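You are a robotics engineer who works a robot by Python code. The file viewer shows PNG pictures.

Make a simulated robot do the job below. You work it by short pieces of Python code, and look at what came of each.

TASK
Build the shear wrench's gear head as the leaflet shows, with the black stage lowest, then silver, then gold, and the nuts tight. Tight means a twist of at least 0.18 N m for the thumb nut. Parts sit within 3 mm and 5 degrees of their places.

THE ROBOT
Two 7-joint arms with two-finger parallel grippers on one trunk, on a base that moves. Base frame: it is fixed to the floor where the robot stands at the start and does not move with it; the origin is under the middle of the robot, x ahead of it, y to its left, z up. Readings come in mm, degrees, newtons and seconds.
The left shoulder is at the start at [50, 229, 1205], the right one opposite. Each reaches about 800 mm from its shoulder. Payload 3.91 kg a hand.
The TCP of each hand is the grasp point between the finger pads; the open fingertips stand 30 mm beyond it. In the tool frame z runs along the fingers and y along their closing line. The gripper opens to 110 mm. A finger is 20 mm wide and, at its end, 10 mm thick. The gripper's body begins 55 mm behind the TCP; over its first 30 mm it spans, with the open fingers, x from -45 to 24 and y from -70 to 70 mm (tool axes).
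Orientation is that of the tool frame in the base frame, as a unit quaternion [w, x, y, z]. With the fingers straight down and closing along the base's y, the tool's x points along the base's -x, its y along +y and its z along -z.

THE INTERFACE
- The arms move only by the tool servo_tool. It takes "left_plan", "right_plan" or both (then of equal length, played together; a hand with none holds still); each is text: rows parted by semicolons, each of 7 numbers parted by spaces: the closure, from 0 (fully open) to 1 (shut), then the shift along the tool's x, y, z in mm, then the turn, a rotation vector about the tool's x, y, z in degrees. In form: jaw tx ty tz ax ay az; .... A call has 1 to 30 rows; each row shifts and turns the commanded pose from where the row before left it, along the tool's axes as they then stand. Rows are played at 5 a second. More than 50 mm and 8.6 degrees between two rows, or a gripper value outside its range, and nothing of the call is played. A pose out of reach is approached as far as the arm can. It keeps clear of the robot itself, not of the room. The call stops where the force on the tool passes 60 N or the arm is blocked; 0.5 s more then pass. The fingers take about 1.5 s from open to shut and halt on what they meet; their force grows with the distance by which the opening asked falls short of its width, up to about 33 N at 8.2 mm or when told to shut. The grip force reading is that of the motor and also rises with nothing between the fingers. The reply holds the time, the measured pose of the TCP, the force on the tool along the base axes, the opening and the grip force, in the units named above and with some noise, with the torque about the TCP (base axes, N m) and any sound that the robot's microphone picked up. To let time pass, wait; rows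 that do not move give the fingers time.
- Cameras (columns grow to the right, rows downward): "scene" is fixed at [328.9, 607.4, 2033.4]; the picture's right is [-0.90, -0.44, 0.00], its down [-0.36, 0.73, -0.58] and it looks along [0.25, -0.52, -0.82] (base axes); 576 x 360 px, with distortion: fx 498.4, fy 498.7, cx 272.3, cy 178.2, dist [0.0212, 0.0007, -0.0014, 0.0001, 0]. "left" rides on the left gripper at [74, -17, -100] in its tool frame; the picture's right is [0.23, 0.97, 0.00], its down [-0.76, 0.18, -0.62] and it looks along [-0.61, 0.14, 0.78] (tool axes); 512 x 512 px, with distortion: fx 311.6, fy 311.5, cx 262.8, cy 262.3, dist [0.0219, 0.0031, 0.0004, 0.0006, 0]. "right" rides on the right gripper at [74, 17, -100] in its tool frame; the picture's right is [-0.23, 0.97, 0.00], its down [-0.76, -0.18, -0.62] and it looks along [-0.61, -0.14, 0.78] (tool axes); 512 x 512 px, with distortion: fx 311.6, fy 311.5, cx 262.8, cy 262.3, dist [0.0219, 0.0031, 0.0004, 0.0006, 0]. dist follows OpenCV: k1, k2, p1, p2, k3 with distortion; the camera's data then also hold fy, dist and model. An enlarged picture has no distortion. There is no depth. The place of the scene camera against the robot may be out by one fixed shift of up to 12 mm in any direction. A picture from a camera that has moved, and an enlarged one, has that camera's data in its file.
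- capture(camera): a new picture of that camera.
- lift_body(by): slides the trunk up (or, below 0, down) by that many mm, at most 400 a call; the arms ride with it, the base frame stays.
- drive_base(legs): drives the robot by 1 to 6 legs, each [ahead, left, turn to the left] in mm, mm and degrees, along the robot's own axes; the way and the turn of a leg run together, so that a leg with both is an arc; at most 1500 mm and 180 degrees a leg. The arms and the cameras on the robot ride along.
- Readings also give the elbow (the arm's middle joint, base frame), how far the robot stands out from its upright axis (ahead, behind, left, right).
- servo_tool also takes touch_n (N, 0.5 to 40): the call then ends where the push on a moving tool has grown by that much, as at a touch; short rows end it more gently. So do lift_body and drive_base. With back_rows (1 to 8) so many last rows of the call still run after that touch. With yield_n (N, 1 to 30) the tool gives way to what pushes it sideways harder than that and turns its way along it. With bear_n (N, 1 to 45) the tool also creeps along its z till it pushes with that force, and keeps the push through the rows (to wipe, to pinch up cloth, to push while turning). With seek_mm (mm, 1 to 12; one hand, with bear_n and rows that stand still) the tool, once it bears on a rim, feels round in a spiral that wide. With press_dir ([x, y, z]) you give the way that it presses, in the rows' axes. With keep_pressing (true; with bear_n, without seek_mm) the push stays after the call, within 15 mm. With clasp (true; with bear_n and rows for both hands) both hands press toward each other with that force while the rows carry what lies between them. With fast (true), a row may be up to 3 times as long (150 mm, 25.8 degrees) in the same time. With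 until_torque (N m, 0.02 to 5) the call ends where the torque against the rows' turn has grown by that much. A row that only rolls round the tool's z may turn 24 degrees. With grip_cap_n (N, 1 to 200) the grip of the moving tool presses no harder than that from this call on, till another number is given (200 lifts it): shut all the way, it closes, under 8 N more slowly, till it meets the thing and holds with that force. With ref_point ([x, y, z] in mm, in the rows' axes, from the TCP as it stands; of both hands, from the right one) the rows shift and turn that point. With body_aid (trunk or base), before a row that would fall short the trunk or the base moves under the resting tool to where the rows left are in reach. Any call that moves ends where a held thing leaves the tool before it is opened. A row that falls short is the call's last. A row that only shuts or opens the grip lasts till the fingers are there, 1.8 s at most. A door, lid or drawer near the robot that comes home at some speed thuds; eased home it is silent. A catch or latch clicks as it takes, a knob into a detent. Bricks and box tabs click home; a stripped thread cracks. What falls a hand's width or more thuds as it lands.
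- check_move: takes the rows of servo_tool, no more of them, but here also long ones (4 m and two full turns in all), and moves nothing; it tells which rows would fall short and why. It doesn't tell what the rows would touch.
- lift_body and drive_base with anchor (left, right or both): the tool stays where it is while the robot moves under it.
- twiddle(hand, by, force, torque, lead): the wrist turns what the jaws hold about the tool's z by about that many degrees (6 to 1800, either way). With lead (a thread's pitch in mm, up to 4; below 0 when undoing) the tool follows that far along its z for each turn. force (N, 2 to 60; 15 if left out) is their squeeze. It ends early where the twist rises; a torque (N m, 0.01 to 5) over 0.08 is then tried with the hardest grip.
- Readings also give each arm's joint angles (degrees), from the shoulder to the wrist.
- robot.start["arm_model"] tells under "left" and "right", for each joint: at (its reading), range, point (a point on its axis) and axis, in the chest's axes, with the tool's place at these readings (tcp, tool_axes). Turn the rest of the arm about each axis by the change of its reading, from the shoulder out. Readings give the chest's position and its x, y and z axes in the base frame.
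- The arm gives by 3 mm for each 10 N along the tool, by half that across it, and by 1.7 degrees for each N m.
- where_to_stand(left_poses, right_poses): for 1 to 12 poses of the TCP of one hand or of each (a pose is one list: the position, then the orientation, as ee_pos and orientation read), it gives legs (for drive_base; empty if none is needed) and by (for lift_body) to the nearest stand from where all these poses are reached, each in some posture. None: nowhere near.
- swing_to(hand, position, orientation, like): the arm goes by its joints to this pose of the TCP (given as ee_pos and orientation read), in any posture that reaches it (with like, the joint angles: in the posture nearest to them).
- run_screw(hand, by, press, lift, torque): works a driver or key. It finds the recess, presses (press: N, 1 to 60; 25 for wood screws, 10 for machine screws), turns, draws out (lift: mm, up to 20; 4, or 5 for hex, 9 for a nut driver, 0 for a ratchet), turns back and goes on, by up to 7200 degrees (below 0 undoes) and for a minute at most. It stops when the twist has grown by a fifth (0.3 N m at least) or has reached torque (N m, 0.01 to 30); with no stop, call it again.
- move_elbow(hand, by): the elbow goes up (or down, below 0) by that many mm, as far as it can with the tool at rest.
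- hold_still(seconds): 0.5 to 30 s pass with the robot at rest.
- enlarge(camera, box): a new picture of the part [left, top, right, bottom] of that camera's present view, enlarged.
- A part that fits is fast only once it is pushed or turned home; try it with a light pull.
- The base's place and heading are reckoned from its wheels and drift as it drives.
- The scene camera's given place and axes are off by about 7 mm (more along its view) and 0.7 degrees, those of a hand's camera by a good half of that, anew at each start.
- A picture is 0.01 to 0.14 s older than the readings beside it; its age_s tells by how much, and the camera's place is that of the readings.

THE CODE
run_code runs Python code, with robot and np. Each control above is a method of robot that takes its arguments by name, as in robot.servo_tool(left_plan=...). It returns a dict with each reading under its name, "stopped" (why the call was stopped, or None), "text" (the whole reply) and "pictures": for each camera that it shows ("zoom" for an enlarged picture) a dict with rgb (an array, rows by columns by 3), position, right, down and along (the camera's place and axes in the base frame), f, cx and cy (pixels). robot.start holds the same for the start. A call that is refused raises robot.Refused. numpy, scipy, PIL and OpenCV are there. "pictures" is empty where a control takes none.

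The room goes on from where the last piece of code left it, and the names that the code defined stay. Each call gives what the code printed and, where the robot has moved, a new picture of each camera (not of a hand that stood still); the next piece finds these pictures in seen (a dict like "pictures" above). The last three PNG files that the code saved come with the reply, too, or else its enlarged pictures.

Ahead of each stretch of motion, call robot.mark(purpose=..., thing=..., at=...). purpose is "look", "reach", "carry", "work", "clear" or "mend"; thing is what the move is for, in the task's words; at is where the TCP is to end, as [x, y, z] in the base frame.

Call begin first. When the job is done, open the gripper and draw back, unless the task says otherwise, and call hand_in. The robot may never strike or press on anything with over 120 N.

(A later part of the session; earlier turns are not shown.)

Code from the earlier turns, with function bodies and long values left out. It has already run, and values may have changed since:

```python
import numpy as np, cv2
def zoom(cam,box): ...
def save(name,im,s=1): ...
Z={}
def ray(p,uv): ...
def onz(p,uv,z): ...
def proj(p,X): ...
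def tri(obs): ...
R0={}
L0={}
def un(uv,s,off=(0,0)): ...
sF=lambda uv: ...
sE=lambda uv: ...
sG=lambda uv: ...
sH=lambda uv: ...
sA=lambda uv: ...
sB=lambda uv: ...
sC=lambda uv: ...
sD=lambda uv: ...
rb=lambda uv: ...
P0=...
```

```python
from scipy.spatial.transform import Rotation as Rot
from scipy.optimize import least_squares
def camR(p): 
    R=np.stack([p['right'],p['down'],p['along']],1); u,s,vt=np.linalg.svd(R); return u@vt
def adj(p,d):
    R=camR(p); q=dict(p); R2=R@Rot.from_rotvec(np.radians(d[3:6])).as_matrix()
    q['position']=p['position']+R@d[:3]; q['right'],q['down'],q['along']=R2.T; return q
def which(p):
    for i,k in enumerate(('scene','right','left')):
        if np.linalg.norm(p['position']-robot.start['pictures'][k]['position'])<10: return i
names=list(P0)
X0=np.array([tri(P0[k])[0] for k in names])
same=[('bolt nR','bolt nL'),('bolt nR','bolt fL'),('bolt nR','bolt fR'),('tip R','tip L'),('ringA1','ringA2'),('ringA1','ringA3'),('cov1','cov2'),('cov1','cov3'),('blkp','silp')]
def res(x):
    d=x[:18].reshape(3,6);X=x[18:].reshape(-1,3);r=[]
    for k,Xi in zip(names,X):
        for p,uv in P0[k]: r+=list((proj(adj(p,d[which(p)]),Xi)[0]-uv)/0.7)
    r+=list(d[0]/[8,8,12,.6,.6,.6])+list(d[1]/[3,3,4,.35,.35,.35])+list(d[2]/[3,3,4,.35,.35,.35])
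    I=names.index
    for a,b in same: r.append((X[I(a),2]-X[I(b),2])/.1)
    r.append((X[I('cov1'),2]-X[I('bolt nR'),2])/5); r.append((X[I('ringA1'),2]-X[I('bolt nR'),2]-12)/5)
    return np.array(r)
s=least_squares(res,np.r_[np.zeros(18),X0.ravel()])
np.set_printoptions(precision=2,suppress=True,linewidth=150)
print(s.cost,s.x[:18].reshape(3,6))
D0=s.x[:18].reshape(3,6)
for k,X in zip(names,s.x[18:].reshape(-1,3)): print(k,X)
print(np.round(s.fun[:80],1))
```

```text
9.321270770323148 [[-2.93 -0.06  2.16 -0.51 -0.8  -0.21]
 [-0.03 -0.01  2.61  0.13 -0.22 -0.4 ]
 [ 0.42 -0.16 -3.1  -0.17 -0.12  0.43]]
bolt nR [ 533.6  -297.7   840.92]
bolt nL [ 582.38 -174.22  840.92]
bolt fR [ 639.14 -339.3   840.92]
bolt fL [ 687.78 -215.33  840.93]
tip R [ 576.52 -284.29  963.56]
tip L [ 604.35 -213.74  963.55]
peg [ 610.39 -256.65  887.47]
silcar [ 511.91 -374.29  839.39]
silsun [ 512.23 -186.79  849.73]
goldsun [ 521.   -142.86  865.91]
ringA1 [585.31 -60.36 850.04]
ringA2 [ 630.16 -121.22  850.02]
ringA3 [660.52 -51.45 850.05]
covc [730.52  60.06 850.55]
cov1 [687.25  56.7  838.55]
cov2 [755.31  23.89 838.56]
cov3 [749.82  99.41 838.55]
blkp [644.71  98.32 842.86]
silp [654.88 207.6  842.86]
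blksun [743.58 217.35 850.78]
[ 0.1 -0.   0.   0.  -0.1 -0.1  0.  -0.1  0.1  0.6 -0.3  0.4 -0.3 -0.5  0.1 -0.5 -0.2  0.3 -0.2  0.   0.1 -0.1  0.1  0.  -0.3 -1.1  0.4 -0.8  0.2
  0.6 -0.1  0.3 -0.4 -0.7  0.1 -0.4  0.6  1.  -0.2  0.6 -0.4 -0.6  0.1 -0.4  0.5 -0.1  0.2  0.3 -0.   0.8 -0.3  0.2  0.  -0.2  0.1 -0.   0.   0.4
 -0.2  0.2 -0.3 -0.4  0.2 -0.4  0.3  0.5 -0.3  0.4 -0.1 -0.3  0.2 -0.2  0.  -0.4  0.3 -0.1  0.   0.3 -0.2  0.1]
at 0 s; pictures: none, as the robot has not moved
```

```python
def rect(p,c,z,half,res,grid=None):
    # top-down view: picture up = +x, picture left = +y
    if np.isscalar(half): half=(half,half)
    nx=int(2*half[0]/res);ny=int(2*half[1]/res)
    xs=c[0]+half[0]-(np.arange(nx)+.5)*res; ys=c[1]+half[1]-(np.arange(ny)+.5)*res
    XX,YY=np.meshgrid(xs,ys,indexing='ij')
    uv=proj(p,np.stack([XX.ravel(),YY.ravel(),np.full(XX.size,z)],1)).reshape(nx,ny,2).astype(np.float32)
    im=cv2.remap(p['rgb'],uv[...,0],uv[...,1],cv2.INTER_CUBIC)
    if grid:
        im=im.copy()
        for x in np.arange(np.ceil(xs[-1]/grid)*grid,xs[0],grid):
            i=int(round((c[0]+half[0]-x)/res-.5)); im[i,::4]=(255,255,0); cv2.putText(im,'%g'%x,(0,i-2),0,.45,(255,255,0))
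        for y in np.arange(np.ceil(ys[-1]/grid)*grid,ys[0],grid):
            j=int(round((c[1]+half[1]-y)/res-.5)); im[::4,j]=(255,255,0); cv2.putText(im,'%g'%y,(j+2,12),0,.45,(255,255,0))
    return im
S0=adj(robot.start['pictures']['scene'],D0[0])
save('a.png',rect(S0,(500,-300),830,(800,800),1.2,100))
for n,uv in {'t NL':(647,962),'t FL':(262,510),'t FR':(1024,35),'t NR':(1435,300),'leaf NL':(674,570),'leaf NR':(980,353),'leaf BL':(556,455)}.items():
    print(n,onz(S0,un(uv,3),830))
NL=onz(S0,un((674,570),3),830);BL=onz(S0,un((556,455),3),830)
for z in (1000,1020,1040,1060,1080,1100,1120): print(z,onz(S0,un((539,296),3),z),onz(S0,un((892,84),3),z))
print((NL+BL)/2)
```

```text
t NL [650.55 311.72 830.  ]
t FL [1222.64   90.07  830.  ]
t FR [ 829.21 -927.24  830.  ]
t NR [ 256.96 -701.93  830.  ]
leaf NL [822.2  -30.16 830.  ]
leaf NR [ 668.29 -414.99  830.  ]
leaf BL [999.31 -97.92 830.  ]
1000 [1021.22 -151.35 1000.  ] [ 852.75 -574.39 1000.  ]
1020 [1007.86 -136.64 1020.  ] [ 842.66 -551.47 1020.  ]
1040 [ 994.5  -121.93 1040.  ] [ 832.56 -528.56 1040.  ]
1060 [ 981.14 -107.22 1060.  ] [ 822.47 -505.65 1060.  ]
1080 [ 967.78  -92.5  1080.  ] [ 812.38 -482.73 1080.  ]
1100 [ 954.42  -77.79 1100.  ] [ 802.28 -459.82 1100.  ]
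1120 [ 941.06  -63.08 1120.  ] [ 792.19 -436.91 1120.  ]
[910.75 -64.04 830.  ]
at 0 s; pictures: a.png
```

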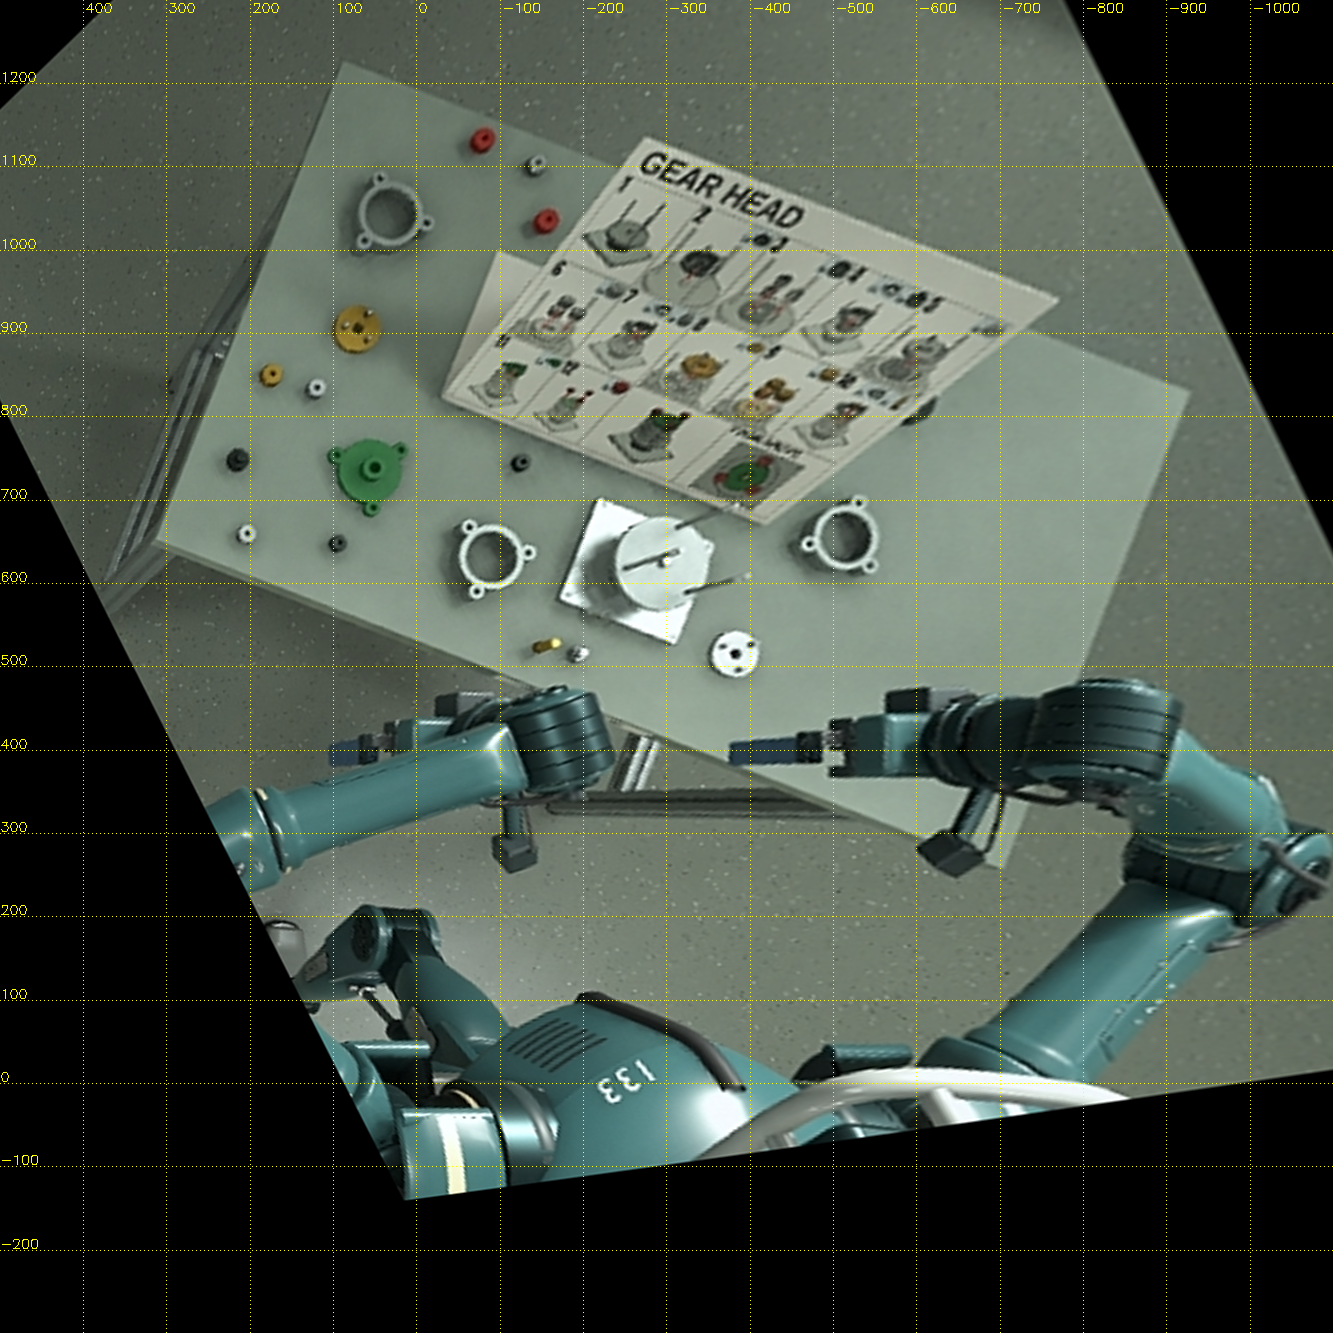

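```python
a=zoom('scene',[380,80,500,165]); b=zoom('scene',[380,235,576,360]); c=zoom('scene',[315,205,435,300]); d=zoom('scene',[100,200,280,360])
save('a.png',np.vstack([np.hstack([a['rgb'],b['rgb']]),np.hstack([c['rgb'],d['rgb']])]),1.3)
save('b.png',np.hstack([robot.start['pictures']['left']['rgb'],robot.start['pictures']['right']['rgb']]),1.7)
print('wheel',onz(S0,(423,352),60),'knee',[onz(S0,(432,292),z) for z in (200,400,600)])
print(robot.start['text'])
print([m for m in dir(robot) if not m.startswith('_')])
```

```text
wheel [  75.67 -131.03   60.  ] knee [array([ 129.8 , -312.34,  200.  ]), array([ 151.89, -211.9 ,  400.  ]), array([ 173.98, -111.46,  600.  ])]
clock: 0.0
left_ee_pos: [381.8, 167.7, 1140.7]
left_orientation: [0.001, -0.001, 1.0, 0.0]
left_contact_force: [0.5, 0.2, 0.7]
left_moment: [-0.03, 0.02, -0.03]
left_gripper_width: 110.1
left_finger_force: 0.0
left_joint angles: [107.5, 46.4, -86.2, 115.4, -71.9, 99.4, -109.0]
left_elbow: [267.4, 439.8, 1276.4]
right_ee_pos: [382.0, -167.7, 1177.5]
right_orientation: [-0.001, 0.0, 1.0, 0.0]
right_contact_force: [0.6, -0.1, 0.0]
right_moment: [-0.02, 0.01, 0.01]
right_gripper_width: 110.1
right_finger_force: 0.0
right_joint angles: [95.3, 41.9, -64.4, 112.0, -74.2, 115.2, -105.4]
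right_elbow: [292.9, -422.9, 1235.3]
trunk travel left (down, up): [-425.0, 78.0]
robot x, y, heading: [-0.5, -1.3, -0.2]
stands out: [427.0, 295.0, 500.0, 491.0]
chest position: [0.2, -0.9, 1204.9]
chest axes: [[1.0, 0.0, 0.0], [0.0, 1.0, 0.0], [0.0, 0.0, 1.0]]
['Refused', 'start']
at 0 s; pictures: a.png, b.png
```

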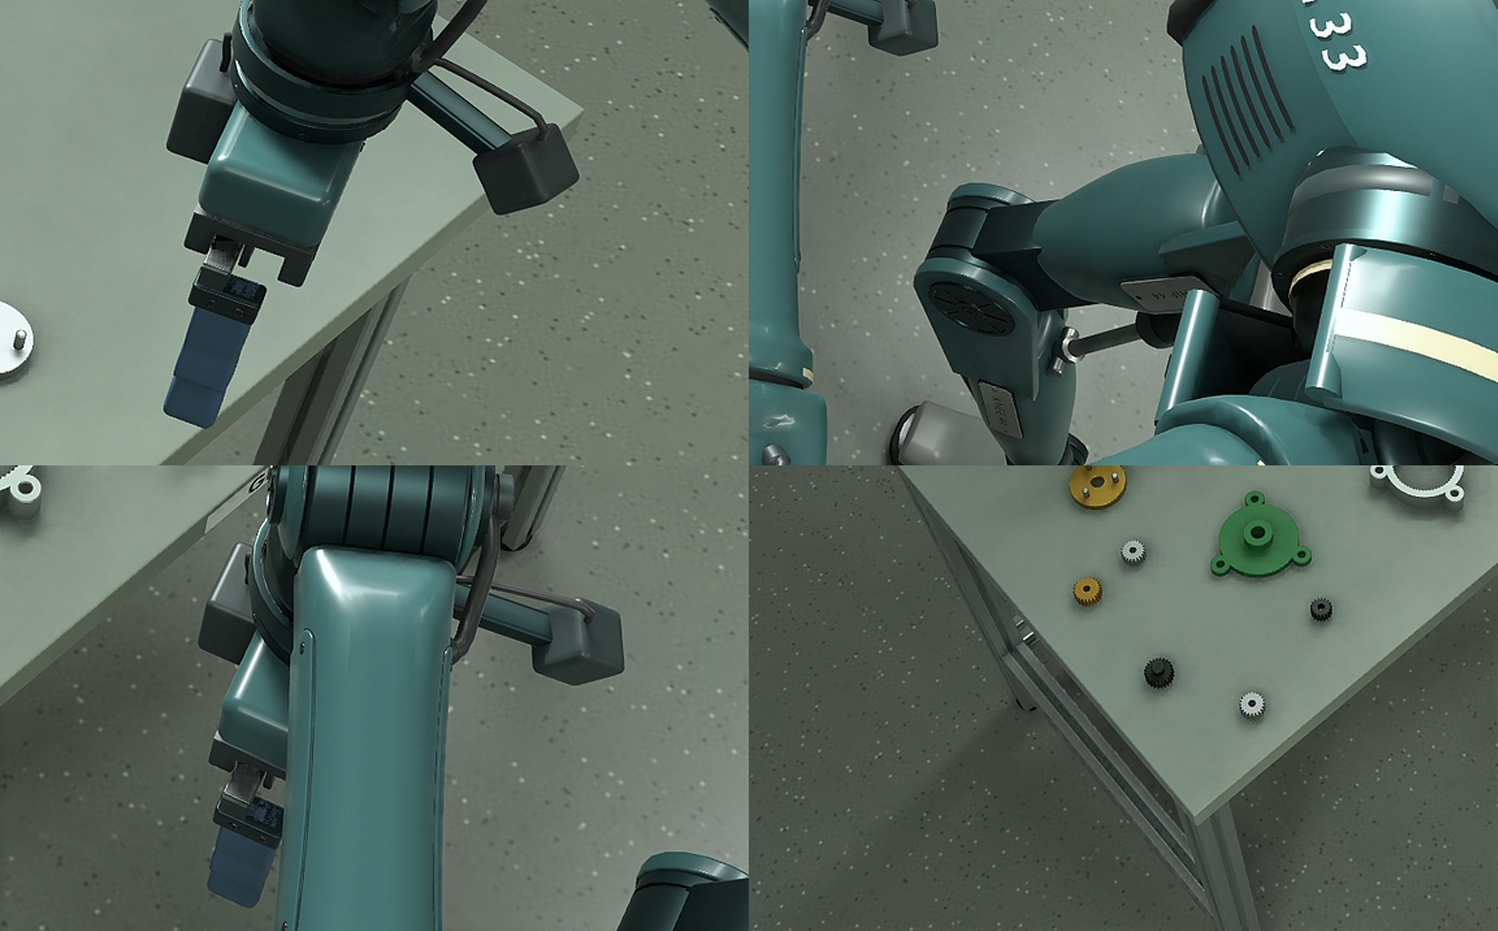

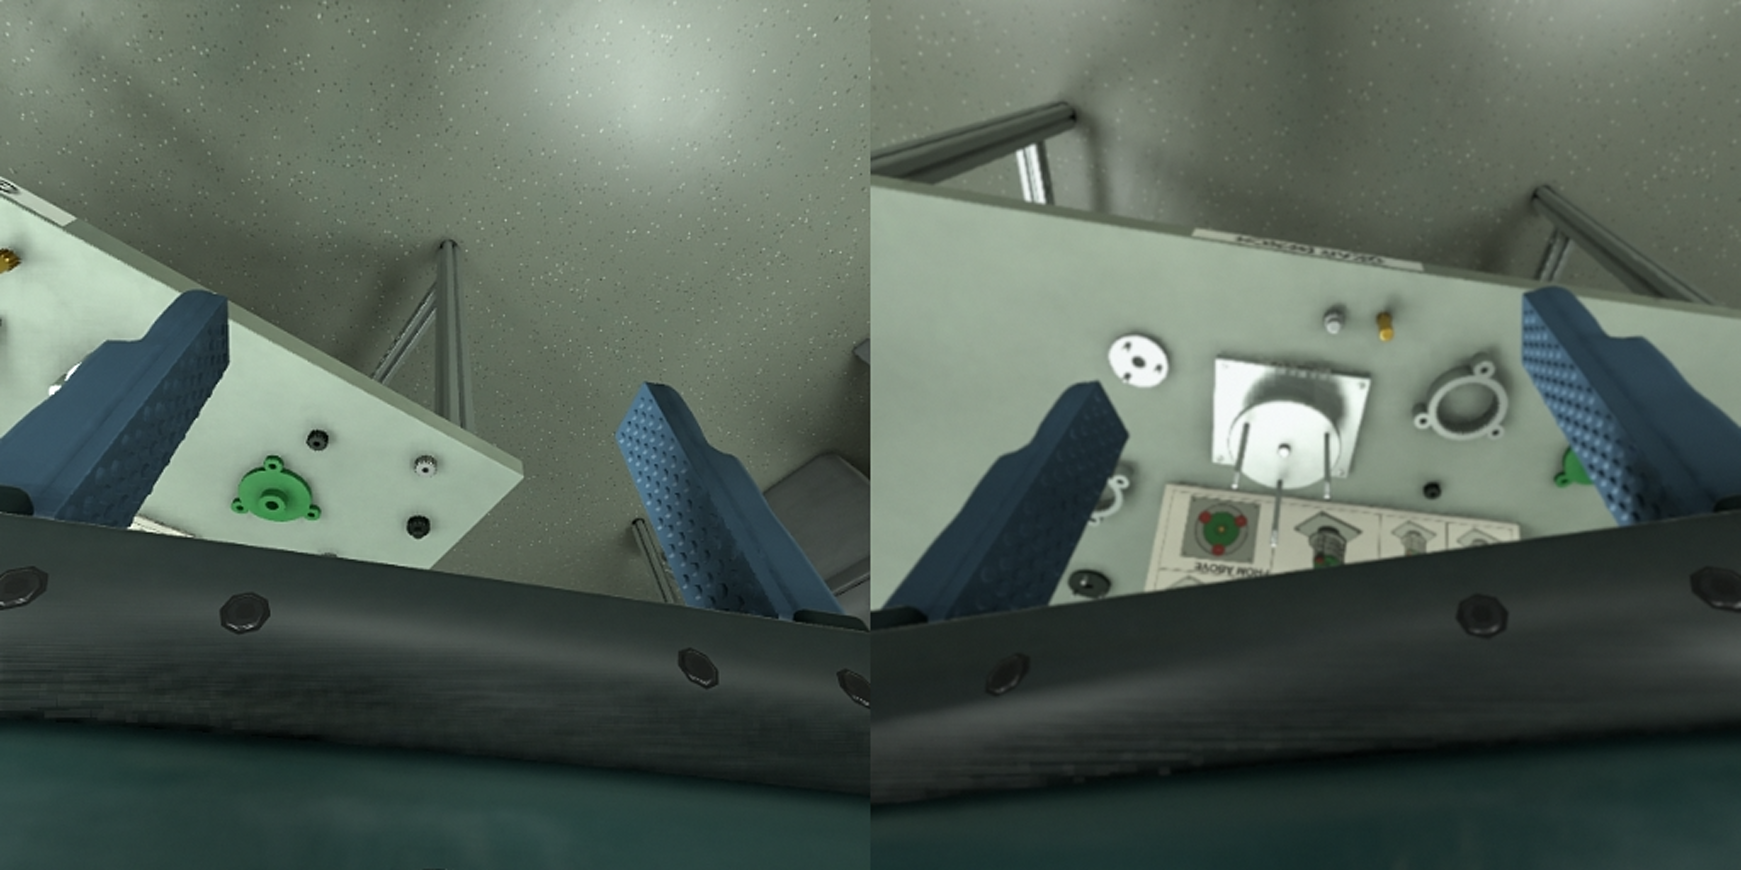

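```python
def qR(q): return Rot.from_quat([q[1],q[2],q[3],q[0]]).as_matrix()
def Rq(R):
    x,y,z,w=Rot.from_matrix(R).as_quat(); return [float(w),float(x),float(y),float(z)]
MOUNT={}
for h in ('left','right'):
    p=robot.start['pictures'][h]; Rt=qR(robot.start[h+'_orientation']); t=np.array(robot.start[h+'_ee_pos'])
    Rc=Rt.T@camR(p); tc=Rt.T@(p['position']-t); MOUNT[h]=(Rc,tc)
    with np.printoptions(precision=4): print(h,tc,Rc.T)
def toolcam(p,h):
    q=dict(p); Rc,tc=MOUNT[h]; q['position']=tc; q['right'],q['down'],q['along']=Rc.T; return q
FZ={}
FZ['l-']=zoom('left',[70,155,160,245]);FZ['l+']=zoom('left',[350,210,440,300])
FZ['r-']=zoom('right',[80,210,170,300]);FZ['r+']=zoom('right',[365,155,455,245])
ims=[]
for k,h,sg in (('l-','left',-1),('l+','left',1),('r-','right',-1),('r+','right',1)):
    im=FZ[k]['rgb'].copy(); q=toolcam(FZ[k],h)
    im=np.clip((im/255.)**.6*255,0,255).astype(np.uint8)
    pts=np.array([[10,55*sg,30],[-10,55*sg,30],[10,65*sg,30],[10,55*sg,0],[-10,55*sg,0],[10,65*sg,0]],float)
    uv=proj(q,pts)
    for u in uv: cv2.circle(im,(int(u[0]),int(u[1])),2,(255,0,0),-1)
    ims.append(im)
save('a.png',np.vstack([np.hstack(ims[:2]),np.hstack(ims[2:])]),1.3)
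```

```text
left [  73.9367  -18.652  -100.448 ] [[ 0.2271  0.9739 -0.0004]
 [-0.7616  0.1774 -0.6233]
 [-0.6069  0.1419  0.782 ]]
right [  76.5066   16.1    -103.2472] [[-0.2266  0.974  -0.0014]
 [-0.7599 -0.1777 -0.6252]
 [-0.6092 -0.1406  0.7804]]
at 0 s; pictures: a.png
```

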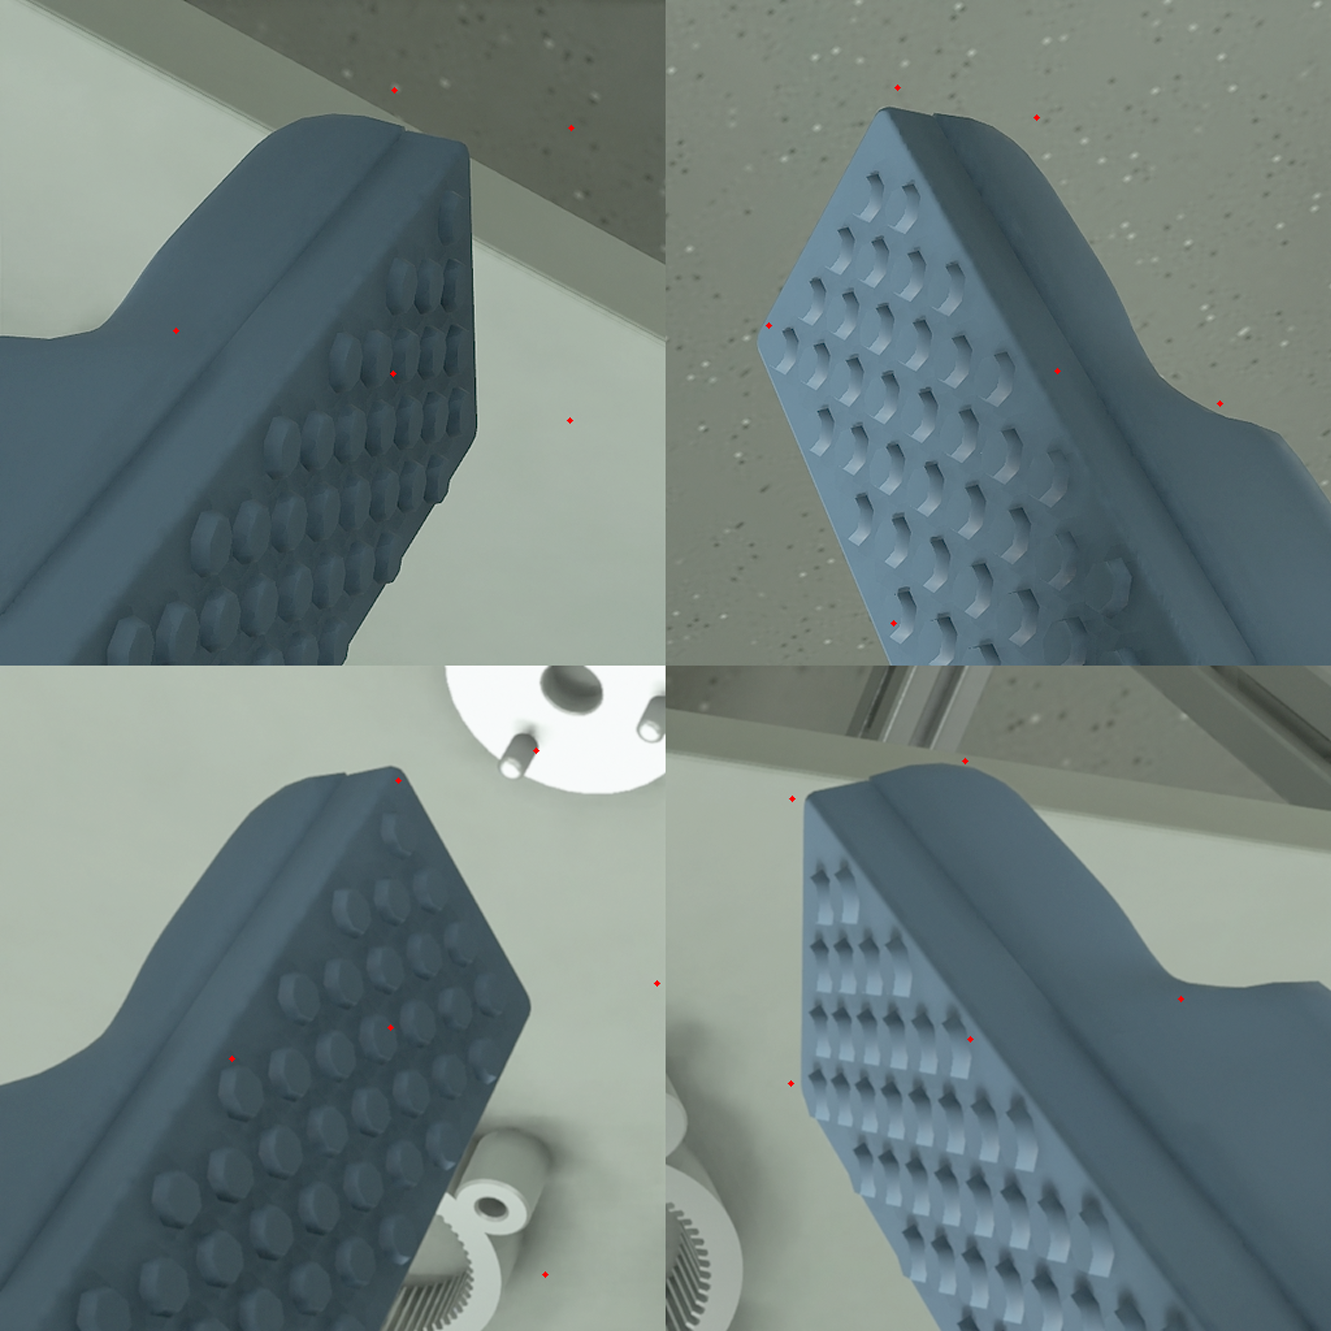

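```python
o=665.6
FC={'left':[(FZ['l-'],un((468,145),1.3),(10,-55.4,30)),(FZ['l-'],un((477,433),1.3),(-10,-55.4,30)),(FZ['l+'],un((884,102),1.3,(o,0)),(10,55.4,30)),(FZ['l+'],un((756,343),1.3,(o,0)),(-10,55.4,30))],
'right':[(FZ['r-'],un((399,763),1.3,(0,o)),(10,-55.4,30)),(FZ['r-'],un((533,1003),1.3,(0,o)),(-10,-55.4,30)),(FZ['r+'],un((806,793),1.3,(o,o)),(10,55.4,30)),(FZ['r+'],un((801,1090),1.3,(o,o)),(-10,55.4,30))]}
def res2(x):
    r=list(res(x)); d=x[:18].reshape(3,6)
    for i,h in ((1,'right'),(2,'left')):
        for p,uv,X in FC[h]: r+=list((proj(adj(toolcam(p,h),d[i]),np.array(X,float))[0]-uv)/3)
    return np.array(r)
s2=least_squares(res2,s.x); D1=s2.x[:18].reshape(3,6); print(s2.cost,D1,s2.fun[-16:])
W1=dict(zip(names,s2.x[18:].reshape(-1,3)))
for k,X in W1.items(): print(k,X)
for i,h in ((1,'right'),(2,'left')):
    q=adj(toolcam(FZ['r-'],h),D1[i]); print(h,q['position'])
AM=robot.start['arm_model']
def fk(h,q,pts=False):
    m=AM[h];R=np.eye(3);t=np.zeros(3);P=[];A=[]
    for i in range(7):
        a=np.array(m['axis'][i]);a=a/np.linalg.norm(a);p=np.array(m['point'][i])
        P.append(R@p+t);A.append(R@a)
        Ri=Rot.from_rotvec(a*np.radians(q[i]-m['at'][i])).as_matrix()
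        t=R@(p-Ri@p)+t;R=R@Ri
    T=R@np.array(m['tcp'])+t; RT=R@np.array(m['tool_axes']).T
    return (T,RT,np.array(P),np.array(A)) if pts else (T,RT)
for h in AM:
    P=np.array(AM[h]['point']); print(h,np.linalg.norm(P[3]-P[1]),np.linalg.norm(P[5]-P[3]),np.linalg.norm(P[5]-AM[h]['tcp']))
    q=list(AM[h]['at'])
    for e in (2,10,20,30,45,60): 
        q[3]=e;T,RT,P,A=fk(h,q,True); print(e,np.linalg.norm(P[5]-P[1]).round(1),end='; ')
    print()
```

```text
27.007260689265852 [[-4.32  3.79  7.66 -0.61 -1.   -0.29]
 [ 4.36 -1.95 11.36  0.14 -0.01 -0.47]
 [ 3.03 -2.67  5.22 -0.36  0.03  0.37]] [-0.22 -1.25  1.26  1.25 -0.43 -1.63 -0.27  1.91  0.19 -2.    0.36  1.86  0.15 -0.23 -0.7   0.43]
bolt nR [ 538.49 -292.27  833.8 ]
bolt nL [ 586.9 -169.   833.8]
bolt fR [ 643.92 -333.44  833.8 ]
bolt fL [ 692.26 -209.71  833.8 ]
tip R [ 581.13 -279.    956.3 ]
tip L [ 608.79 -208.61  956.3 ]
peg [ 615.   -251.23  880.29]
silcar [ 517.04 -368.67  832.24]
silsun [ 516.88 -181.76  842.65]
goldsun [ 525.5  -137.93  858.87]
ringA1 [589.49 -55.35 843.11]
ringA2 [ 634.4  -115.96  843.09]
ringA3 [664.58 -46.22 843.12]
covc [734.29  65.19 843.67]
cov1 [690.98  61.78 831.71]
cov2 [759.16  29.14 831.71]
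cov3 [753.57 104.58 831.7 ]
blkp [648.3  103.25 836.06]
silp [658.32 212.47 836.06]
blksun [746.85 222.44 844.34]
right [ 70.08  19.09 -93.17]
left [ 73.49 -15.44 -94.71]
left 310.5988570487664 300.6638155814564 190.00044736789437
2 610.6; 10 611.1; 20 607.6; 30 599.5; 45 578.9; 60 548.3; 
right 310.676214087915 300.65531759807607 190.0
2 610.6; 10 611.2; 20 607.7; 30 599.6; 45 578.9; 60 548.3;
at 0 s; pictures: none, as the robot has not moved
```

```python
for i in range(3):
    r=robot.capture(camera='right'); print(r.keys()); print(r['pictures']['right']['position'],r['pictures']['right']['along']*100)
print(r['text'])
for i in range(5):
    r=robot.hold_still(seconds=0.5); print(r['right_ee_pos'],r['right_orientation'],r['left_ee_pos'],r['robot x, y, heading'],r['chest position'],r['right_joint angles'],r['right_contact_force'])
    c=robot.capture(camera='right')['pictures']['right']; print('   ',c['position'],c['along']*100)
print(r['text'])
```

```text
dict_keys(['stopped', 'text', 'taken', 'pictures'])
[ 305.7 -151.6 1280.9] [ 60.77 -14.06 -78.17]
dict_keys(['stopped', 'text', 'taken', 'pictures'])
[ 305.7 -151.6 1280.9] [ 60.77 -14.06 -78.17]
dict_keys(['stopped', 'text', 'taken', 'pictures'])
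[ 305.7 -151.6 1280.9] [ 60.77 -14.06 -78.17]
taken
[382.0, -167.6, 1177.5] [-0.001, 0.0, 1.0, 0.0] [381.8, 167.7, 1140.7] [-0.5, -1.3, -0.2] [0.2, -0.9, 1204.9] [95.3, 41.9, -64.4, 112.0, -74.2, 115.2, -105.4] [-0.2, -0.8, 0.2]
    [ 305.7 -151.6 1280.9] [ 60.77 -14.06 -78.17]
[382.0, -167.6, 1177.5] [-0.001, 0.0, 1.0, 0.0] [381.8, 167.7, 1140.7] [-0.5, -1.3, -0.2] [0.2, -0.9, 1204.9] [95.3, 41.9, -64.4, 112.0, -74.2, 115.2, -105.4] [0.1, -0.2, 0.6]
    [ 305.7 -151.6 1280.9] [ 60.77 -14.06 -78.17]
[382.0, -167.7, 1177.5] [-0.001, 0.0, 1.0, 0.0] [381.8, 167.7, 1140.7] [-0.5, -1.3, -0.2] [0.2, -0.9, 1204.9] [95.3, 41.9, -64.4, 112.0, -74.2, 115.2, -105.4] [0.3, -0.3, -0.2]
    [ 305.7 -151.6 1280.9] [ 60.77 -14.06 -78.17]
[382.0, -167.7, 1177.5] [-0.001, 0.0, 1.0, 0.0] [381.8, 167.7, 1140.7] [-0.5, -1.3, -0.2] [0.2, -0.9, 1204.9] [95.3, 41.9, -64.4, 112.0, -74.2, 115.2, -105.4] [-1.1, 0.3, -0.3]
    [ 305.7 -151.6 1280.9] [ 60.77 -14.06 -78.17]
[382.0, -167.7, 1177.5] [-0.001, 0.0, 1.0, 0.0] [381.8, 167.7, 1140.7] [-0.5, -1.3, -0.2] [0.2, -0.9, 1204.9] [95.3, 41.9, -64.4, 112.0, -74.2, 115.2, -105.4] [-0.4, -0.9, -0.5]
    [ 305.7 -151.6 1280.9] [ 60.77 -14.06 -78.17]
clock: 2.5
left_ee_pos: [381.8, 167.7, 1140.7]
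left_orientation: [0.001, -0.001, 1.0, 0.0]
left_contact_force: [-0.5, -0.5, 0.1]
left_mean force: [-0.36, -0.29, -0.01]
left_moment: [-0.06, -0.03, 0.02]
left_gripper_width: 110.1
left_finger_force: 0.0
left_joint angles: [107.5, 46.4, -86.2, 115.4, -71.9, 99.4, -109.0]
left_elbow: [267.4, 439.8, 1276.4]
right_ee_pos: [382.0, -167.7, 1177.5]
right_orientation: [-0.001, 0.0, 1.0, 0.0]
right_contact_force: [-0.4, -0.9, -0.5]
right_mean force: [-0.12, -0.49, -0.38]
right_moment: [-0.01, 0.0, -0.01]
right_gripper_width: 110.1
right_finger_force: 0.0
right_joint angles: [95.3, 41.9, -64.4, 112.0, -74.2, 115.2, -105.4]
right_elbow: [292.9, -422.9, 1235.3]
trunk travel left (down, up): [-425.0, 78.0]
robot x, y, heading: [-0.5, -1.3, -0.2]
stands out: [427.0, 295.0, 500.0, 491.0]
chest position: [0.2, -0.9, 1204.9]
chest axes: [[1.0, 0.0, 0.0], [0.0, 1.0, 0.0], [0.0, 0.0, 1.0]]
at 3 s; pictures: scene
```

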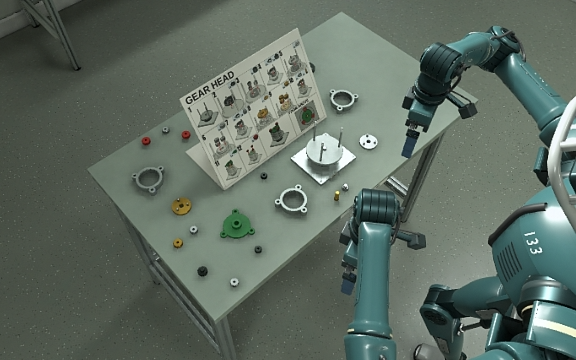

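```python
S1=adj(robot.start['pictures']['scene'],D1[0])
b=zoom('scene',[400,250,576,360]); B=adj(b,D1[0])
im=cv2.resize(np.clip((b['rgb']/255.)**.6*255,0,255).astype(np.uint8),None,fx=2,fy=2,interpolation=cv2.INTER_CUBIC)
for x in (0,100,200,300):
    zs=np.arange(0,1300,100); uv=proj(B,np.array([[x,0,z] for z in zs],float))*2
    for z,u in zip(zs,uv):
        cv2.circle(im,(int(u[0]),int(u[1])),3,(255,0,0),-1); cv2.putText(im,'%d,%d'%(x,z),(int(u[0])+3,int(u[1])),0,.4,(255,255,0))
save('a.png',im)
```

```text
at 3 s; pictures: a.png
```

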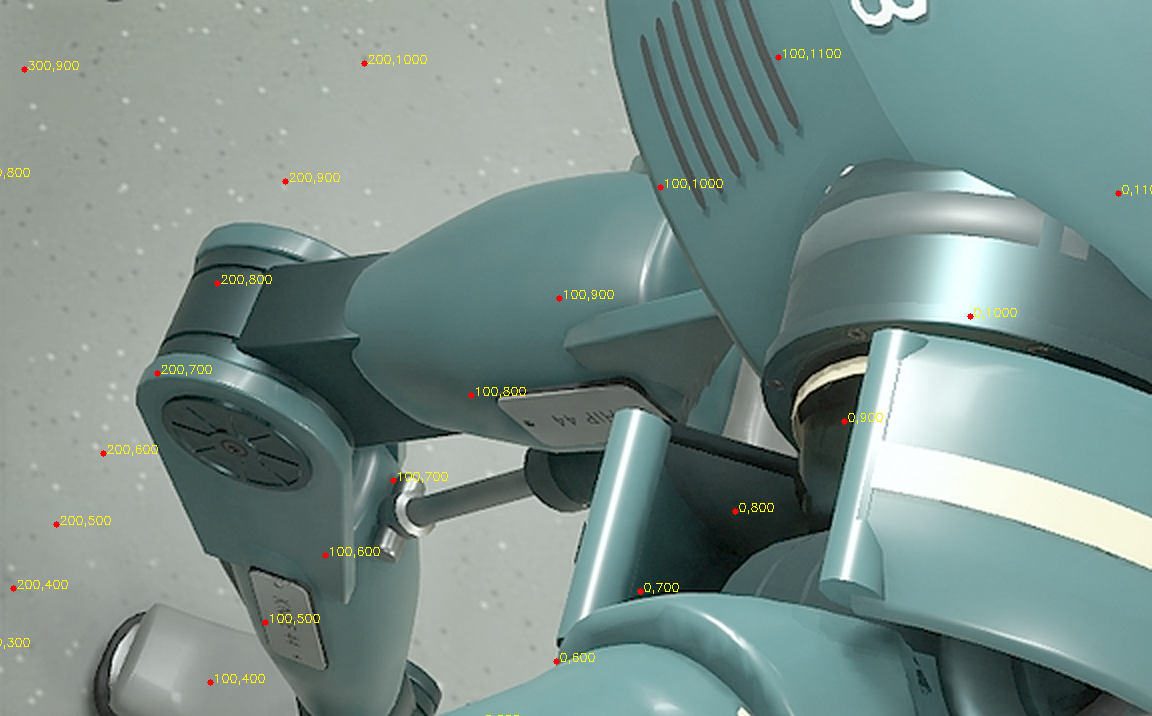

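```python
TH=np.radians(-21.2); U=np.array([np.cos(TH),np.sin(TH),0]); V=np.array([-np.sin(TH),np.cos(TH),0])
def uv2w(u,v,z=0): return u*U+v*V+np.array([0,0,z])
def w2uv(X): return np.array([X[0]*U[0]+X[1]*U[1],X[0]*V[0]+X[1]*V[1]])
RD=np.array([[-1,0,0],[0,1,0],[0,0,-1.]])
def Rz(a): return Rot.from_euler('z',a,degrees=True).as_matrix()
def down(yaw): return Rz(yaw)@RD      # yaw: heading in which the hand camera looks
def pose(u,v,z,yaw): return [float(a) for a in uv2w(u,v,z)]+Rq(down(yaw-21.2))
def wts(l=None,r=None):
    kw={}
    if l: kw['left_poses']=l
    if r: kw['right_poses']=r
    try:
        a=robot.where_to_stand(**kw); print(a['text'], {k:v for k,v in a.items() if k not in('text','pictures')})
    except robot.Refused as e: print('ref',e)
wts(r=[pose(953,-247,860,60)])
wts(r=[pose(953,-247,860,60),pose(664,-12,905,0)])
wts(r=[pose(1060,0,860,0)])
wts(l=[pose(1076,272,860,0)])
wts(l=[pose(1076,272,860,0),pose(664,-12,905,0)])
wts(l=[pose(815,401,860,0),pose(664,-12,905,0)],r=[pose(953,-247,860,60),pose(664,-12,905,0)])
for n,uv in {'t NL':(647,962),'t FL':(262,510),'t FR':(1024,35),'t NR':(1435,300),'leaf NL':(674,570),'leaf NR':(980,353),'leaf BL':(556,455)}.items():
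    print(n,w2uv(onz(S1,un(uv,3),824)))
```

```text
legs: [[225.0, -225.0, 0.0], [0.0, 0.0, 15.0]]
by: -100.0 {'stopped': None, 'legs': [[225.0, -225.0, 0.0], [0.0, 0.0, 15.0]], 'by': -100.0}
legs: [[225.0, -225.0, 0.0], [0.0, 0.0, 15.0]]
by: -100.0 {'stopped': None, 'legs': [[225.0, -225.0, 0.0], [0.0, 0.0, 15.0]], 'by': -100.0}
legs: [[225.0, -225.0, 0.0], [0.0, 0.0, 60.0]]
by: -100.0 {'stopped': None, 'legs': [[225.0, -225.0, 0.0], [0.0, 0.0, 60.0]], 'by': -100.0}
legs: [[1200.0, -825.0, 0.0]]
by: -100.0 {'stopped': None, 'legs': [[1200.0, -825.0, 0.0]], 'by': -100.0}
legs: [[300.0, 0.0, 0.0], [0.0, 0.0, -90.0]]
by: -200.0 {'stopped': None, 'legs': [[300.0, 0.0, 0.0], [0.0, 0.0, -90.0]], 'by': -200.0}
legs: [[300.0, -150.0, 0.0], [0.0, 0.0, -15.0]]
by: -100.0 {'stopped': None, 'legs': [[300.0, -150.0, 0.0], [0.0, 0.0, -15.0]], 'by': -100.0}
t NL [494.83 531.49]
t FL [1107.75  533.61]
t FR [1109.7  -553.05]
t NR [ 496.78 -551.84]
leaf NL [778.6  276.18]
leaf NR [ 774.92 -136.88]
leaf BL [967.94 277.63]
at 3 s; pictures: scene
```

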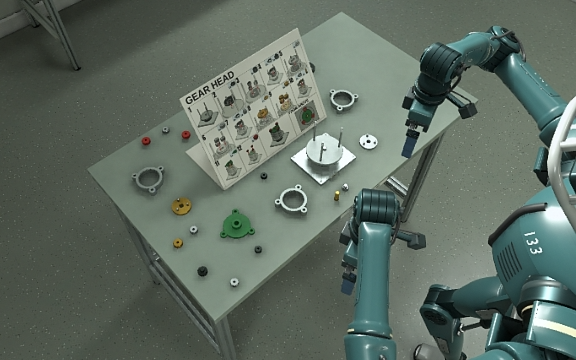

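```python
NLf=onz(S1,un((674,570),3),824);NRf=onz(S1,un((980,353),3),824)
o_,d_=ray(S1,un((539,296),3)); tt=(276.5-o_@V)/(d_@V); TL=o_+tt*d_; print(TL,w2uv(TL))
ex=(NRf-NLf)/np.linalg.norm(NRf-NLf); ey=TL-NLf; ey-=ex*(ey@ex); H=np.linalg.norm(ey); ey/=H; print(H,np.linalg.norm(NRf-NLf))
def leaf(x0,x1,y0,y1,res=0.14):
    c=np.array([NLf+ex*a+ey*b for a in (x0,x1) for b in (y0,y1)]); uv=proj(S1,c)
    m=(uv.min(0)+uv.max(0))/2; z=adj(zoom('scene',[m[0]-45,m[1]-29,m[0]+45,m[1]+29]),D1[0])
    a,b=np.meshgrid(np.arange(x0,x1,res),np.arange(y1,y0,-res))
    P=NLf+a[...,None]*ex+b[...,None]*ey
    q=proj(z,P.reshape(-1,3)).reshape(a.shape+(2,)).astype(np.float32)
    return cv2.remap(z['rgb'],q[...,0],q[...,1],cv2.INTER_CUBIC)
cw=78.5
def panel(c,r): return leaf(10+cw*c,10+cw*c+78.4,10+84*(2-r),10+84*(2-r)+86)
save('a.png',np.vstack([np.hstack([panel(1,0),panel(2,0),panel(4,0)]),np.hstack([panel(0,1),panel(2,1),panel(3,1)])]))
```

```text
[ 961.96  -76.55 1087.23] [924.54 276.5 ]
300.9756447838405 413.07921656608806
at 3 s; pictures: a.png
```

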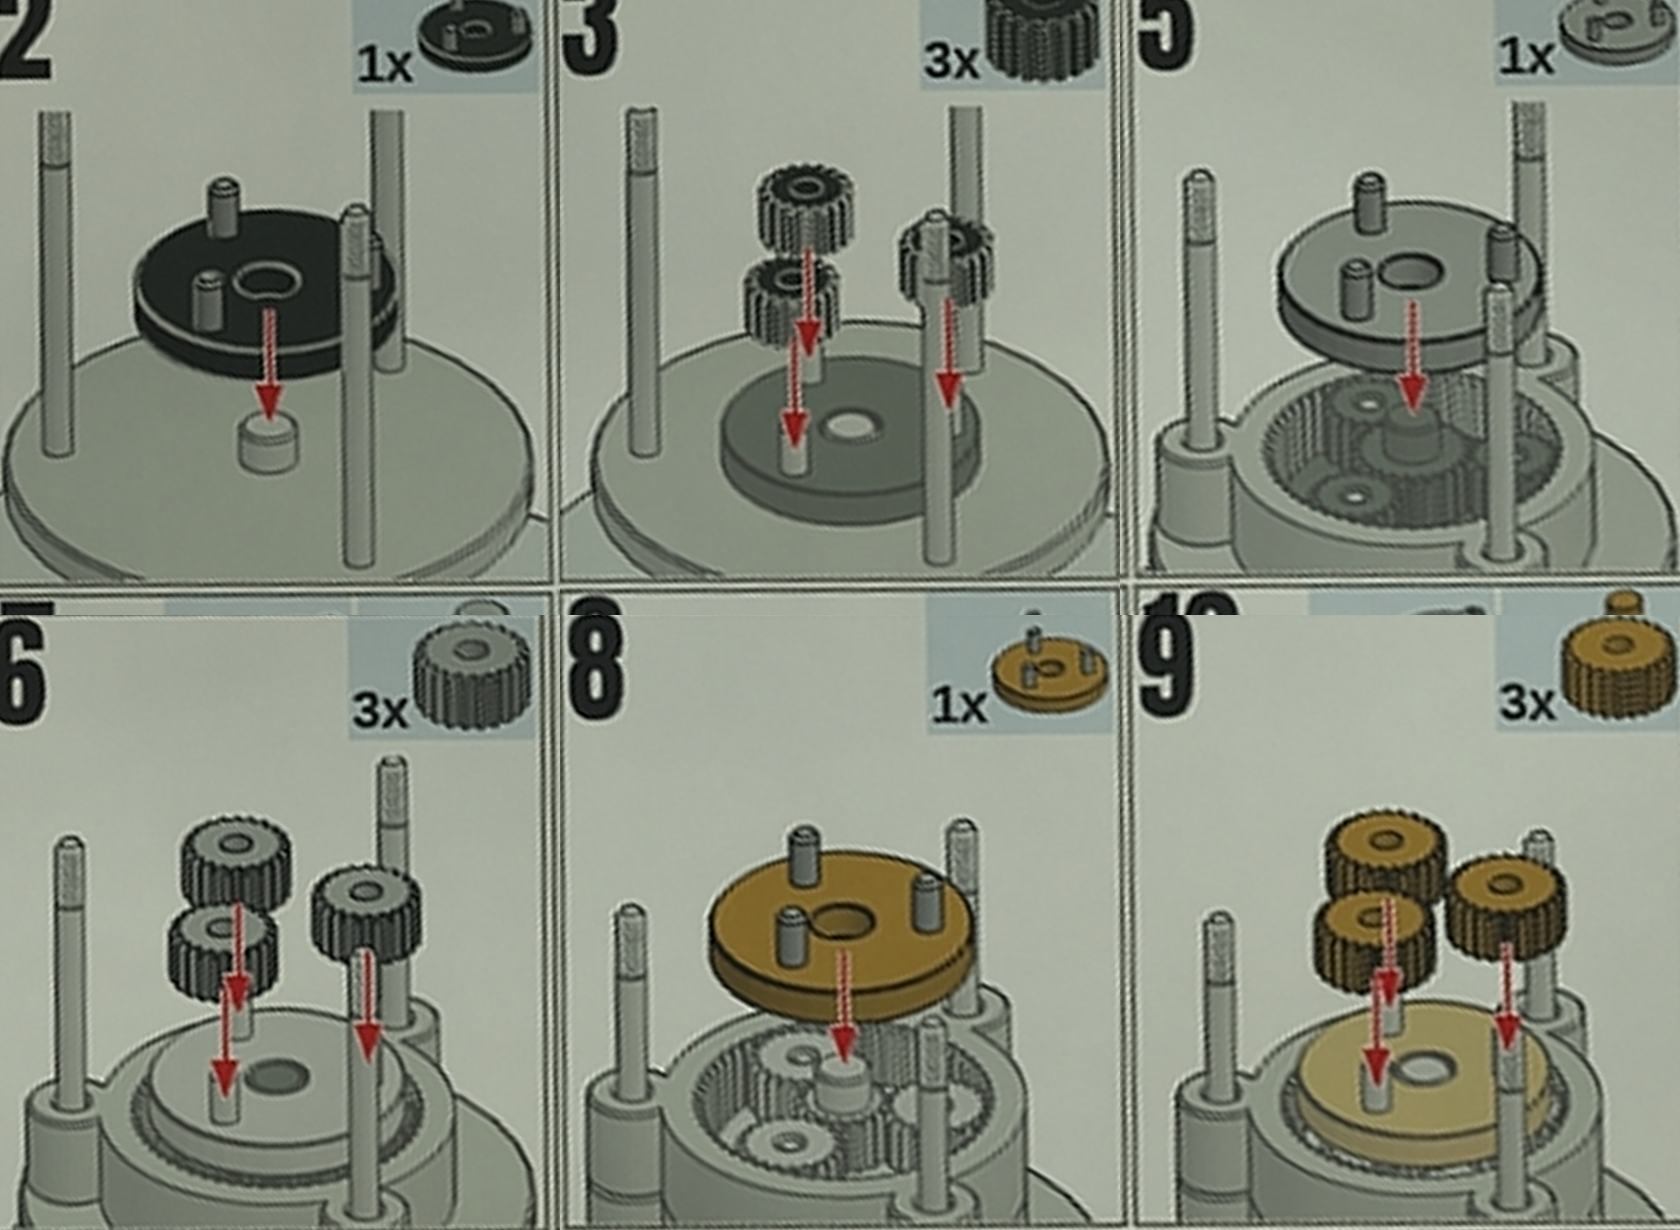

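```python
class G: pass
G.r=robot.start; G.jaw={'left':0.,'right':0.}; G.cmd={}; G.stand=0; G.log=[]
def meas(h,r=None):
    r=r or G.r; return np.array(r[h+'_ee_pos'],float),qR(r[h+'_orientation'])
def sync(hs=('left','right')):
    for h in hs: G.cmd[h]=meas(h)
sync()
def yaw_of(R): return np.degrees(np.arctan2(-R[1,0],-R[0,0]))
def tilt_of(R): return np.degrees(np.arcsin(np.clip(R[:2,2],-1,1)))
def show(h,r=None):
    r=r or G.r; p,R=meas(h,r); f=r.get(h+'_mean force',r[h+'_contact_force'])
    print(h,'p',p,'uv',w2uv(p).round(1),'yaw %.2f'%yaw_of(R),'tilt',tilt_of(R),'F',f,'M',r[h+'_moment'],'w',r[h+'_gripper_width'],r[h+'_finger_force'],'| cmd-p',G.cmd[h][0]-p,'q',np.round(r[h+'_joint angles']).astype(int),'stop',r['stopped'])
def extra(r):
    keys=tuple(k+':' for k in r.keys())
    return [l for l in r['text'].split('\n') if not l.startswith(keys)]
def take(r):
    G.r=r; e=extra(r)
    if e: print('  >>',e)
    return r
def leg_to(x,y,hd,frm=None):
    x0,y0,h0=frm or G.r['robot x, y, heading']
    d=Rz(-h0)[:2,:2]@np.array([x-x0,y-y0]); dth=(hd-h0+180)%360-180; t=np.radians(dth)
    if abs(t)>1e-6:
        Vm=np.array([[np.sin(t),-(1-np.cos(t))],[1-np.cos(t),np.sin(t)]])/t; d=np.linalg.solve(Vm,d)
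    return [round(float(d[0]),1),round(float(d[1]),1),round(float(dth),2)]
def drive(stops,**kw):
    legs=[];frm=None
    for s_ in stops: legs.append(leg_to(*s_,frm=frm)); frm=list(s_)
    print(legs); t0=G.r['clock']
    r=take(robot.drive_base(legs=legs,**kw)); sync(); G.stand+=1
    print('at',r['robot x, y, heading'],w2uv(r['robot x, y, heading']),'took',r['clock']-t0,r['stopped'],r['stands out'],r['chest position'])
    return r
def path(p0,R0,wps,v=38.,w=7.,blend=60.,ease=True):
    # wps: list of (p,R); corners rounded; returns poses, one for each row
    P=[np.array(p0,float)]+[np.array(a[0],float) for a in wps]; Rs=[R0]+[a[1] for a in wps]
    rv=[Rot.from_matrix(Rs[i].T@Rs[i+1]).as_rotvec() for i in range(len(wps))]
    c=np.array([max(np.linalg.norm(P[i+1]-P[i])/v,np.degrees(np.linalg.norm(rv[i]))/w,1e-3) for i in range(len(wps))])
    S=np.r_[0,np.cumsum(c)]
    def lin(s):
        i=min(max(np.searchsorted(S,s,'right')-1,0),len(c)-1); f=(s-S[i])/c[i]
        return P[i]+f*(P[i+1]-P[i]),Rs[i]@Rot.from_rotvec(rv[i]*f).as_matrix()
    def at(s):
        p,R=lin(s)
        for i in range(1,len(c)):
            b=min(blend/v,c[i-1]/2,c[i]/2)
            if abs(s-S[i])<b:
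                t=(s-S[i]+b)/(2*b); p=(1-t)**2*lin(S[i]-b)[0]+2*t*(1-t)*P[i]+t*t*lin(S[i]+b)[0]
        return p,R
    T=S[-1]
    if ease and T>1.5:
        n=int(np.ceil(T+1.0)); wt=np.ones(n); wt[0]=.6; wt[-1]=.4
    else: n=max(int(np.ceil(T-1e-6)),1); wt=np.ones(n)
    ss=np.cumsum(wt)/wt.sum()*T
    return [at(s) for s in ss]
def rows_of(p0,R0,poses,jaws):
    out=[];p,R=p0,R0
    for (p1,R1),j in zip(poses,jaws):
        t=R.T@(p1-p); a=np.degrees(Rot.from_matrix(R.T@R1).as_rotvec())
        out.append('%.4f %.3f %.3f %.3f %.3f %.3f %.3f'%(j,*t,*a)); p,R=p1,R1
    return out
def jw(width): return float(np.clip(1-width/110.,0,1))
def plan(h,wps,width=None,jaw_from=0,**kw):
    p0,R0=G.cmd[h]; poses=path(p0,R0,wps,**kw); j=G.jaw[h] if width is None else jw(width)
    k=int(jaw_from*len(poses)); jaws=[G.jaw[h]]*k+[j]*(len(poses)-k)
    return dict(h=h,poses=poses,jaws=jaws)
def check(*pl):
    for a in pl:
        rows=rows_of(*G.cmd[a['h']],a['poses'],a['jaws'])
        if len(rows)>30:
            st=int(np.ceil(len(rows)/30)); ps=a['poses'][::-1][::st][::-1]; rows=rows_of(*G.cmd[a['h']],ps,a['jaws'])
        print(a['h'],len(a['poses']),'rows:',robot.check_move(**{a['h']+'_plan':'; '.join(rows)})['text'])
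def run(*pl,quiet=False,**kw):
    n=max(len(a['poses']) for a in pl)
    for a in pl:
        k=n-len(a['poses']); a['poses']=a['poses']+[a['poses'][-1]]*k; a['jaws']=a['jaws']+[a['jaws'][-1]]*k
    for i in range(0,n,30):
        args={a['h']+'_plan':'; '.join(rows_of(*G.cmd[a['h']],a['poses'][i:i+30],a['jaws'][i:i+30])) for a in pl}
        r=take(robot.servo_tool(**args,**kw))
        for a in pl: G.cmd[a['h']]=a['poses'][i:i+30][-1]; G.jaw[a['h']]=a['jaws'][i:i+30][-1]
        if r['stopped']: break
    if not quiet:
        for a in pl: show(a['h'])
    if r['stopped'] or any(k in kw for k in ('bear_n','yield_n')): sync([a['h'] for a in pl])
    return r
def mark(purpose,thing,at): robot.mark(purpose=purpose,thing=thing,at=[round(float(a),1) for a in at])
st=uv2w(300,20)
mark('reach','black carrier',[800,-575,856])
drive([(st[0],st[1],-6.2)])
show('left');show('right')
```

```text
[[292.1, -72.4, -6.0]]
at [285.1, -85.4, -6.3] [296.69  23.48] took 4.9 None [427.0, 295.0, 500.0, 491.0] [288.0, -87.6, 1205.1]
left p [ 686.2   35.9 1140.8] uv [626.8 281.6] yaw -6.31 tilt [0. 0.] F [0.1, -0.2, 0.8] M [0.02, 0.05, 0.01] w 110.1 0.0 | cmd-p [0. 0. 0.] q [ 108   46  -86  115  -72   99 -109] stop None
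right p [ 648.4 -296.1 1179.4] uv [711.6 -41.6] yaw -6.31 tilt [0. 0.] F [1.1, 0.3, 0.1] M [0.03, -0.01, 0.02] w 110.1 0.1 | cmd-p [0. 0. 0.] q [  95   42  -64  112  -74  115 -105] stop None
at 5 s; pictures: scene, right, left
```

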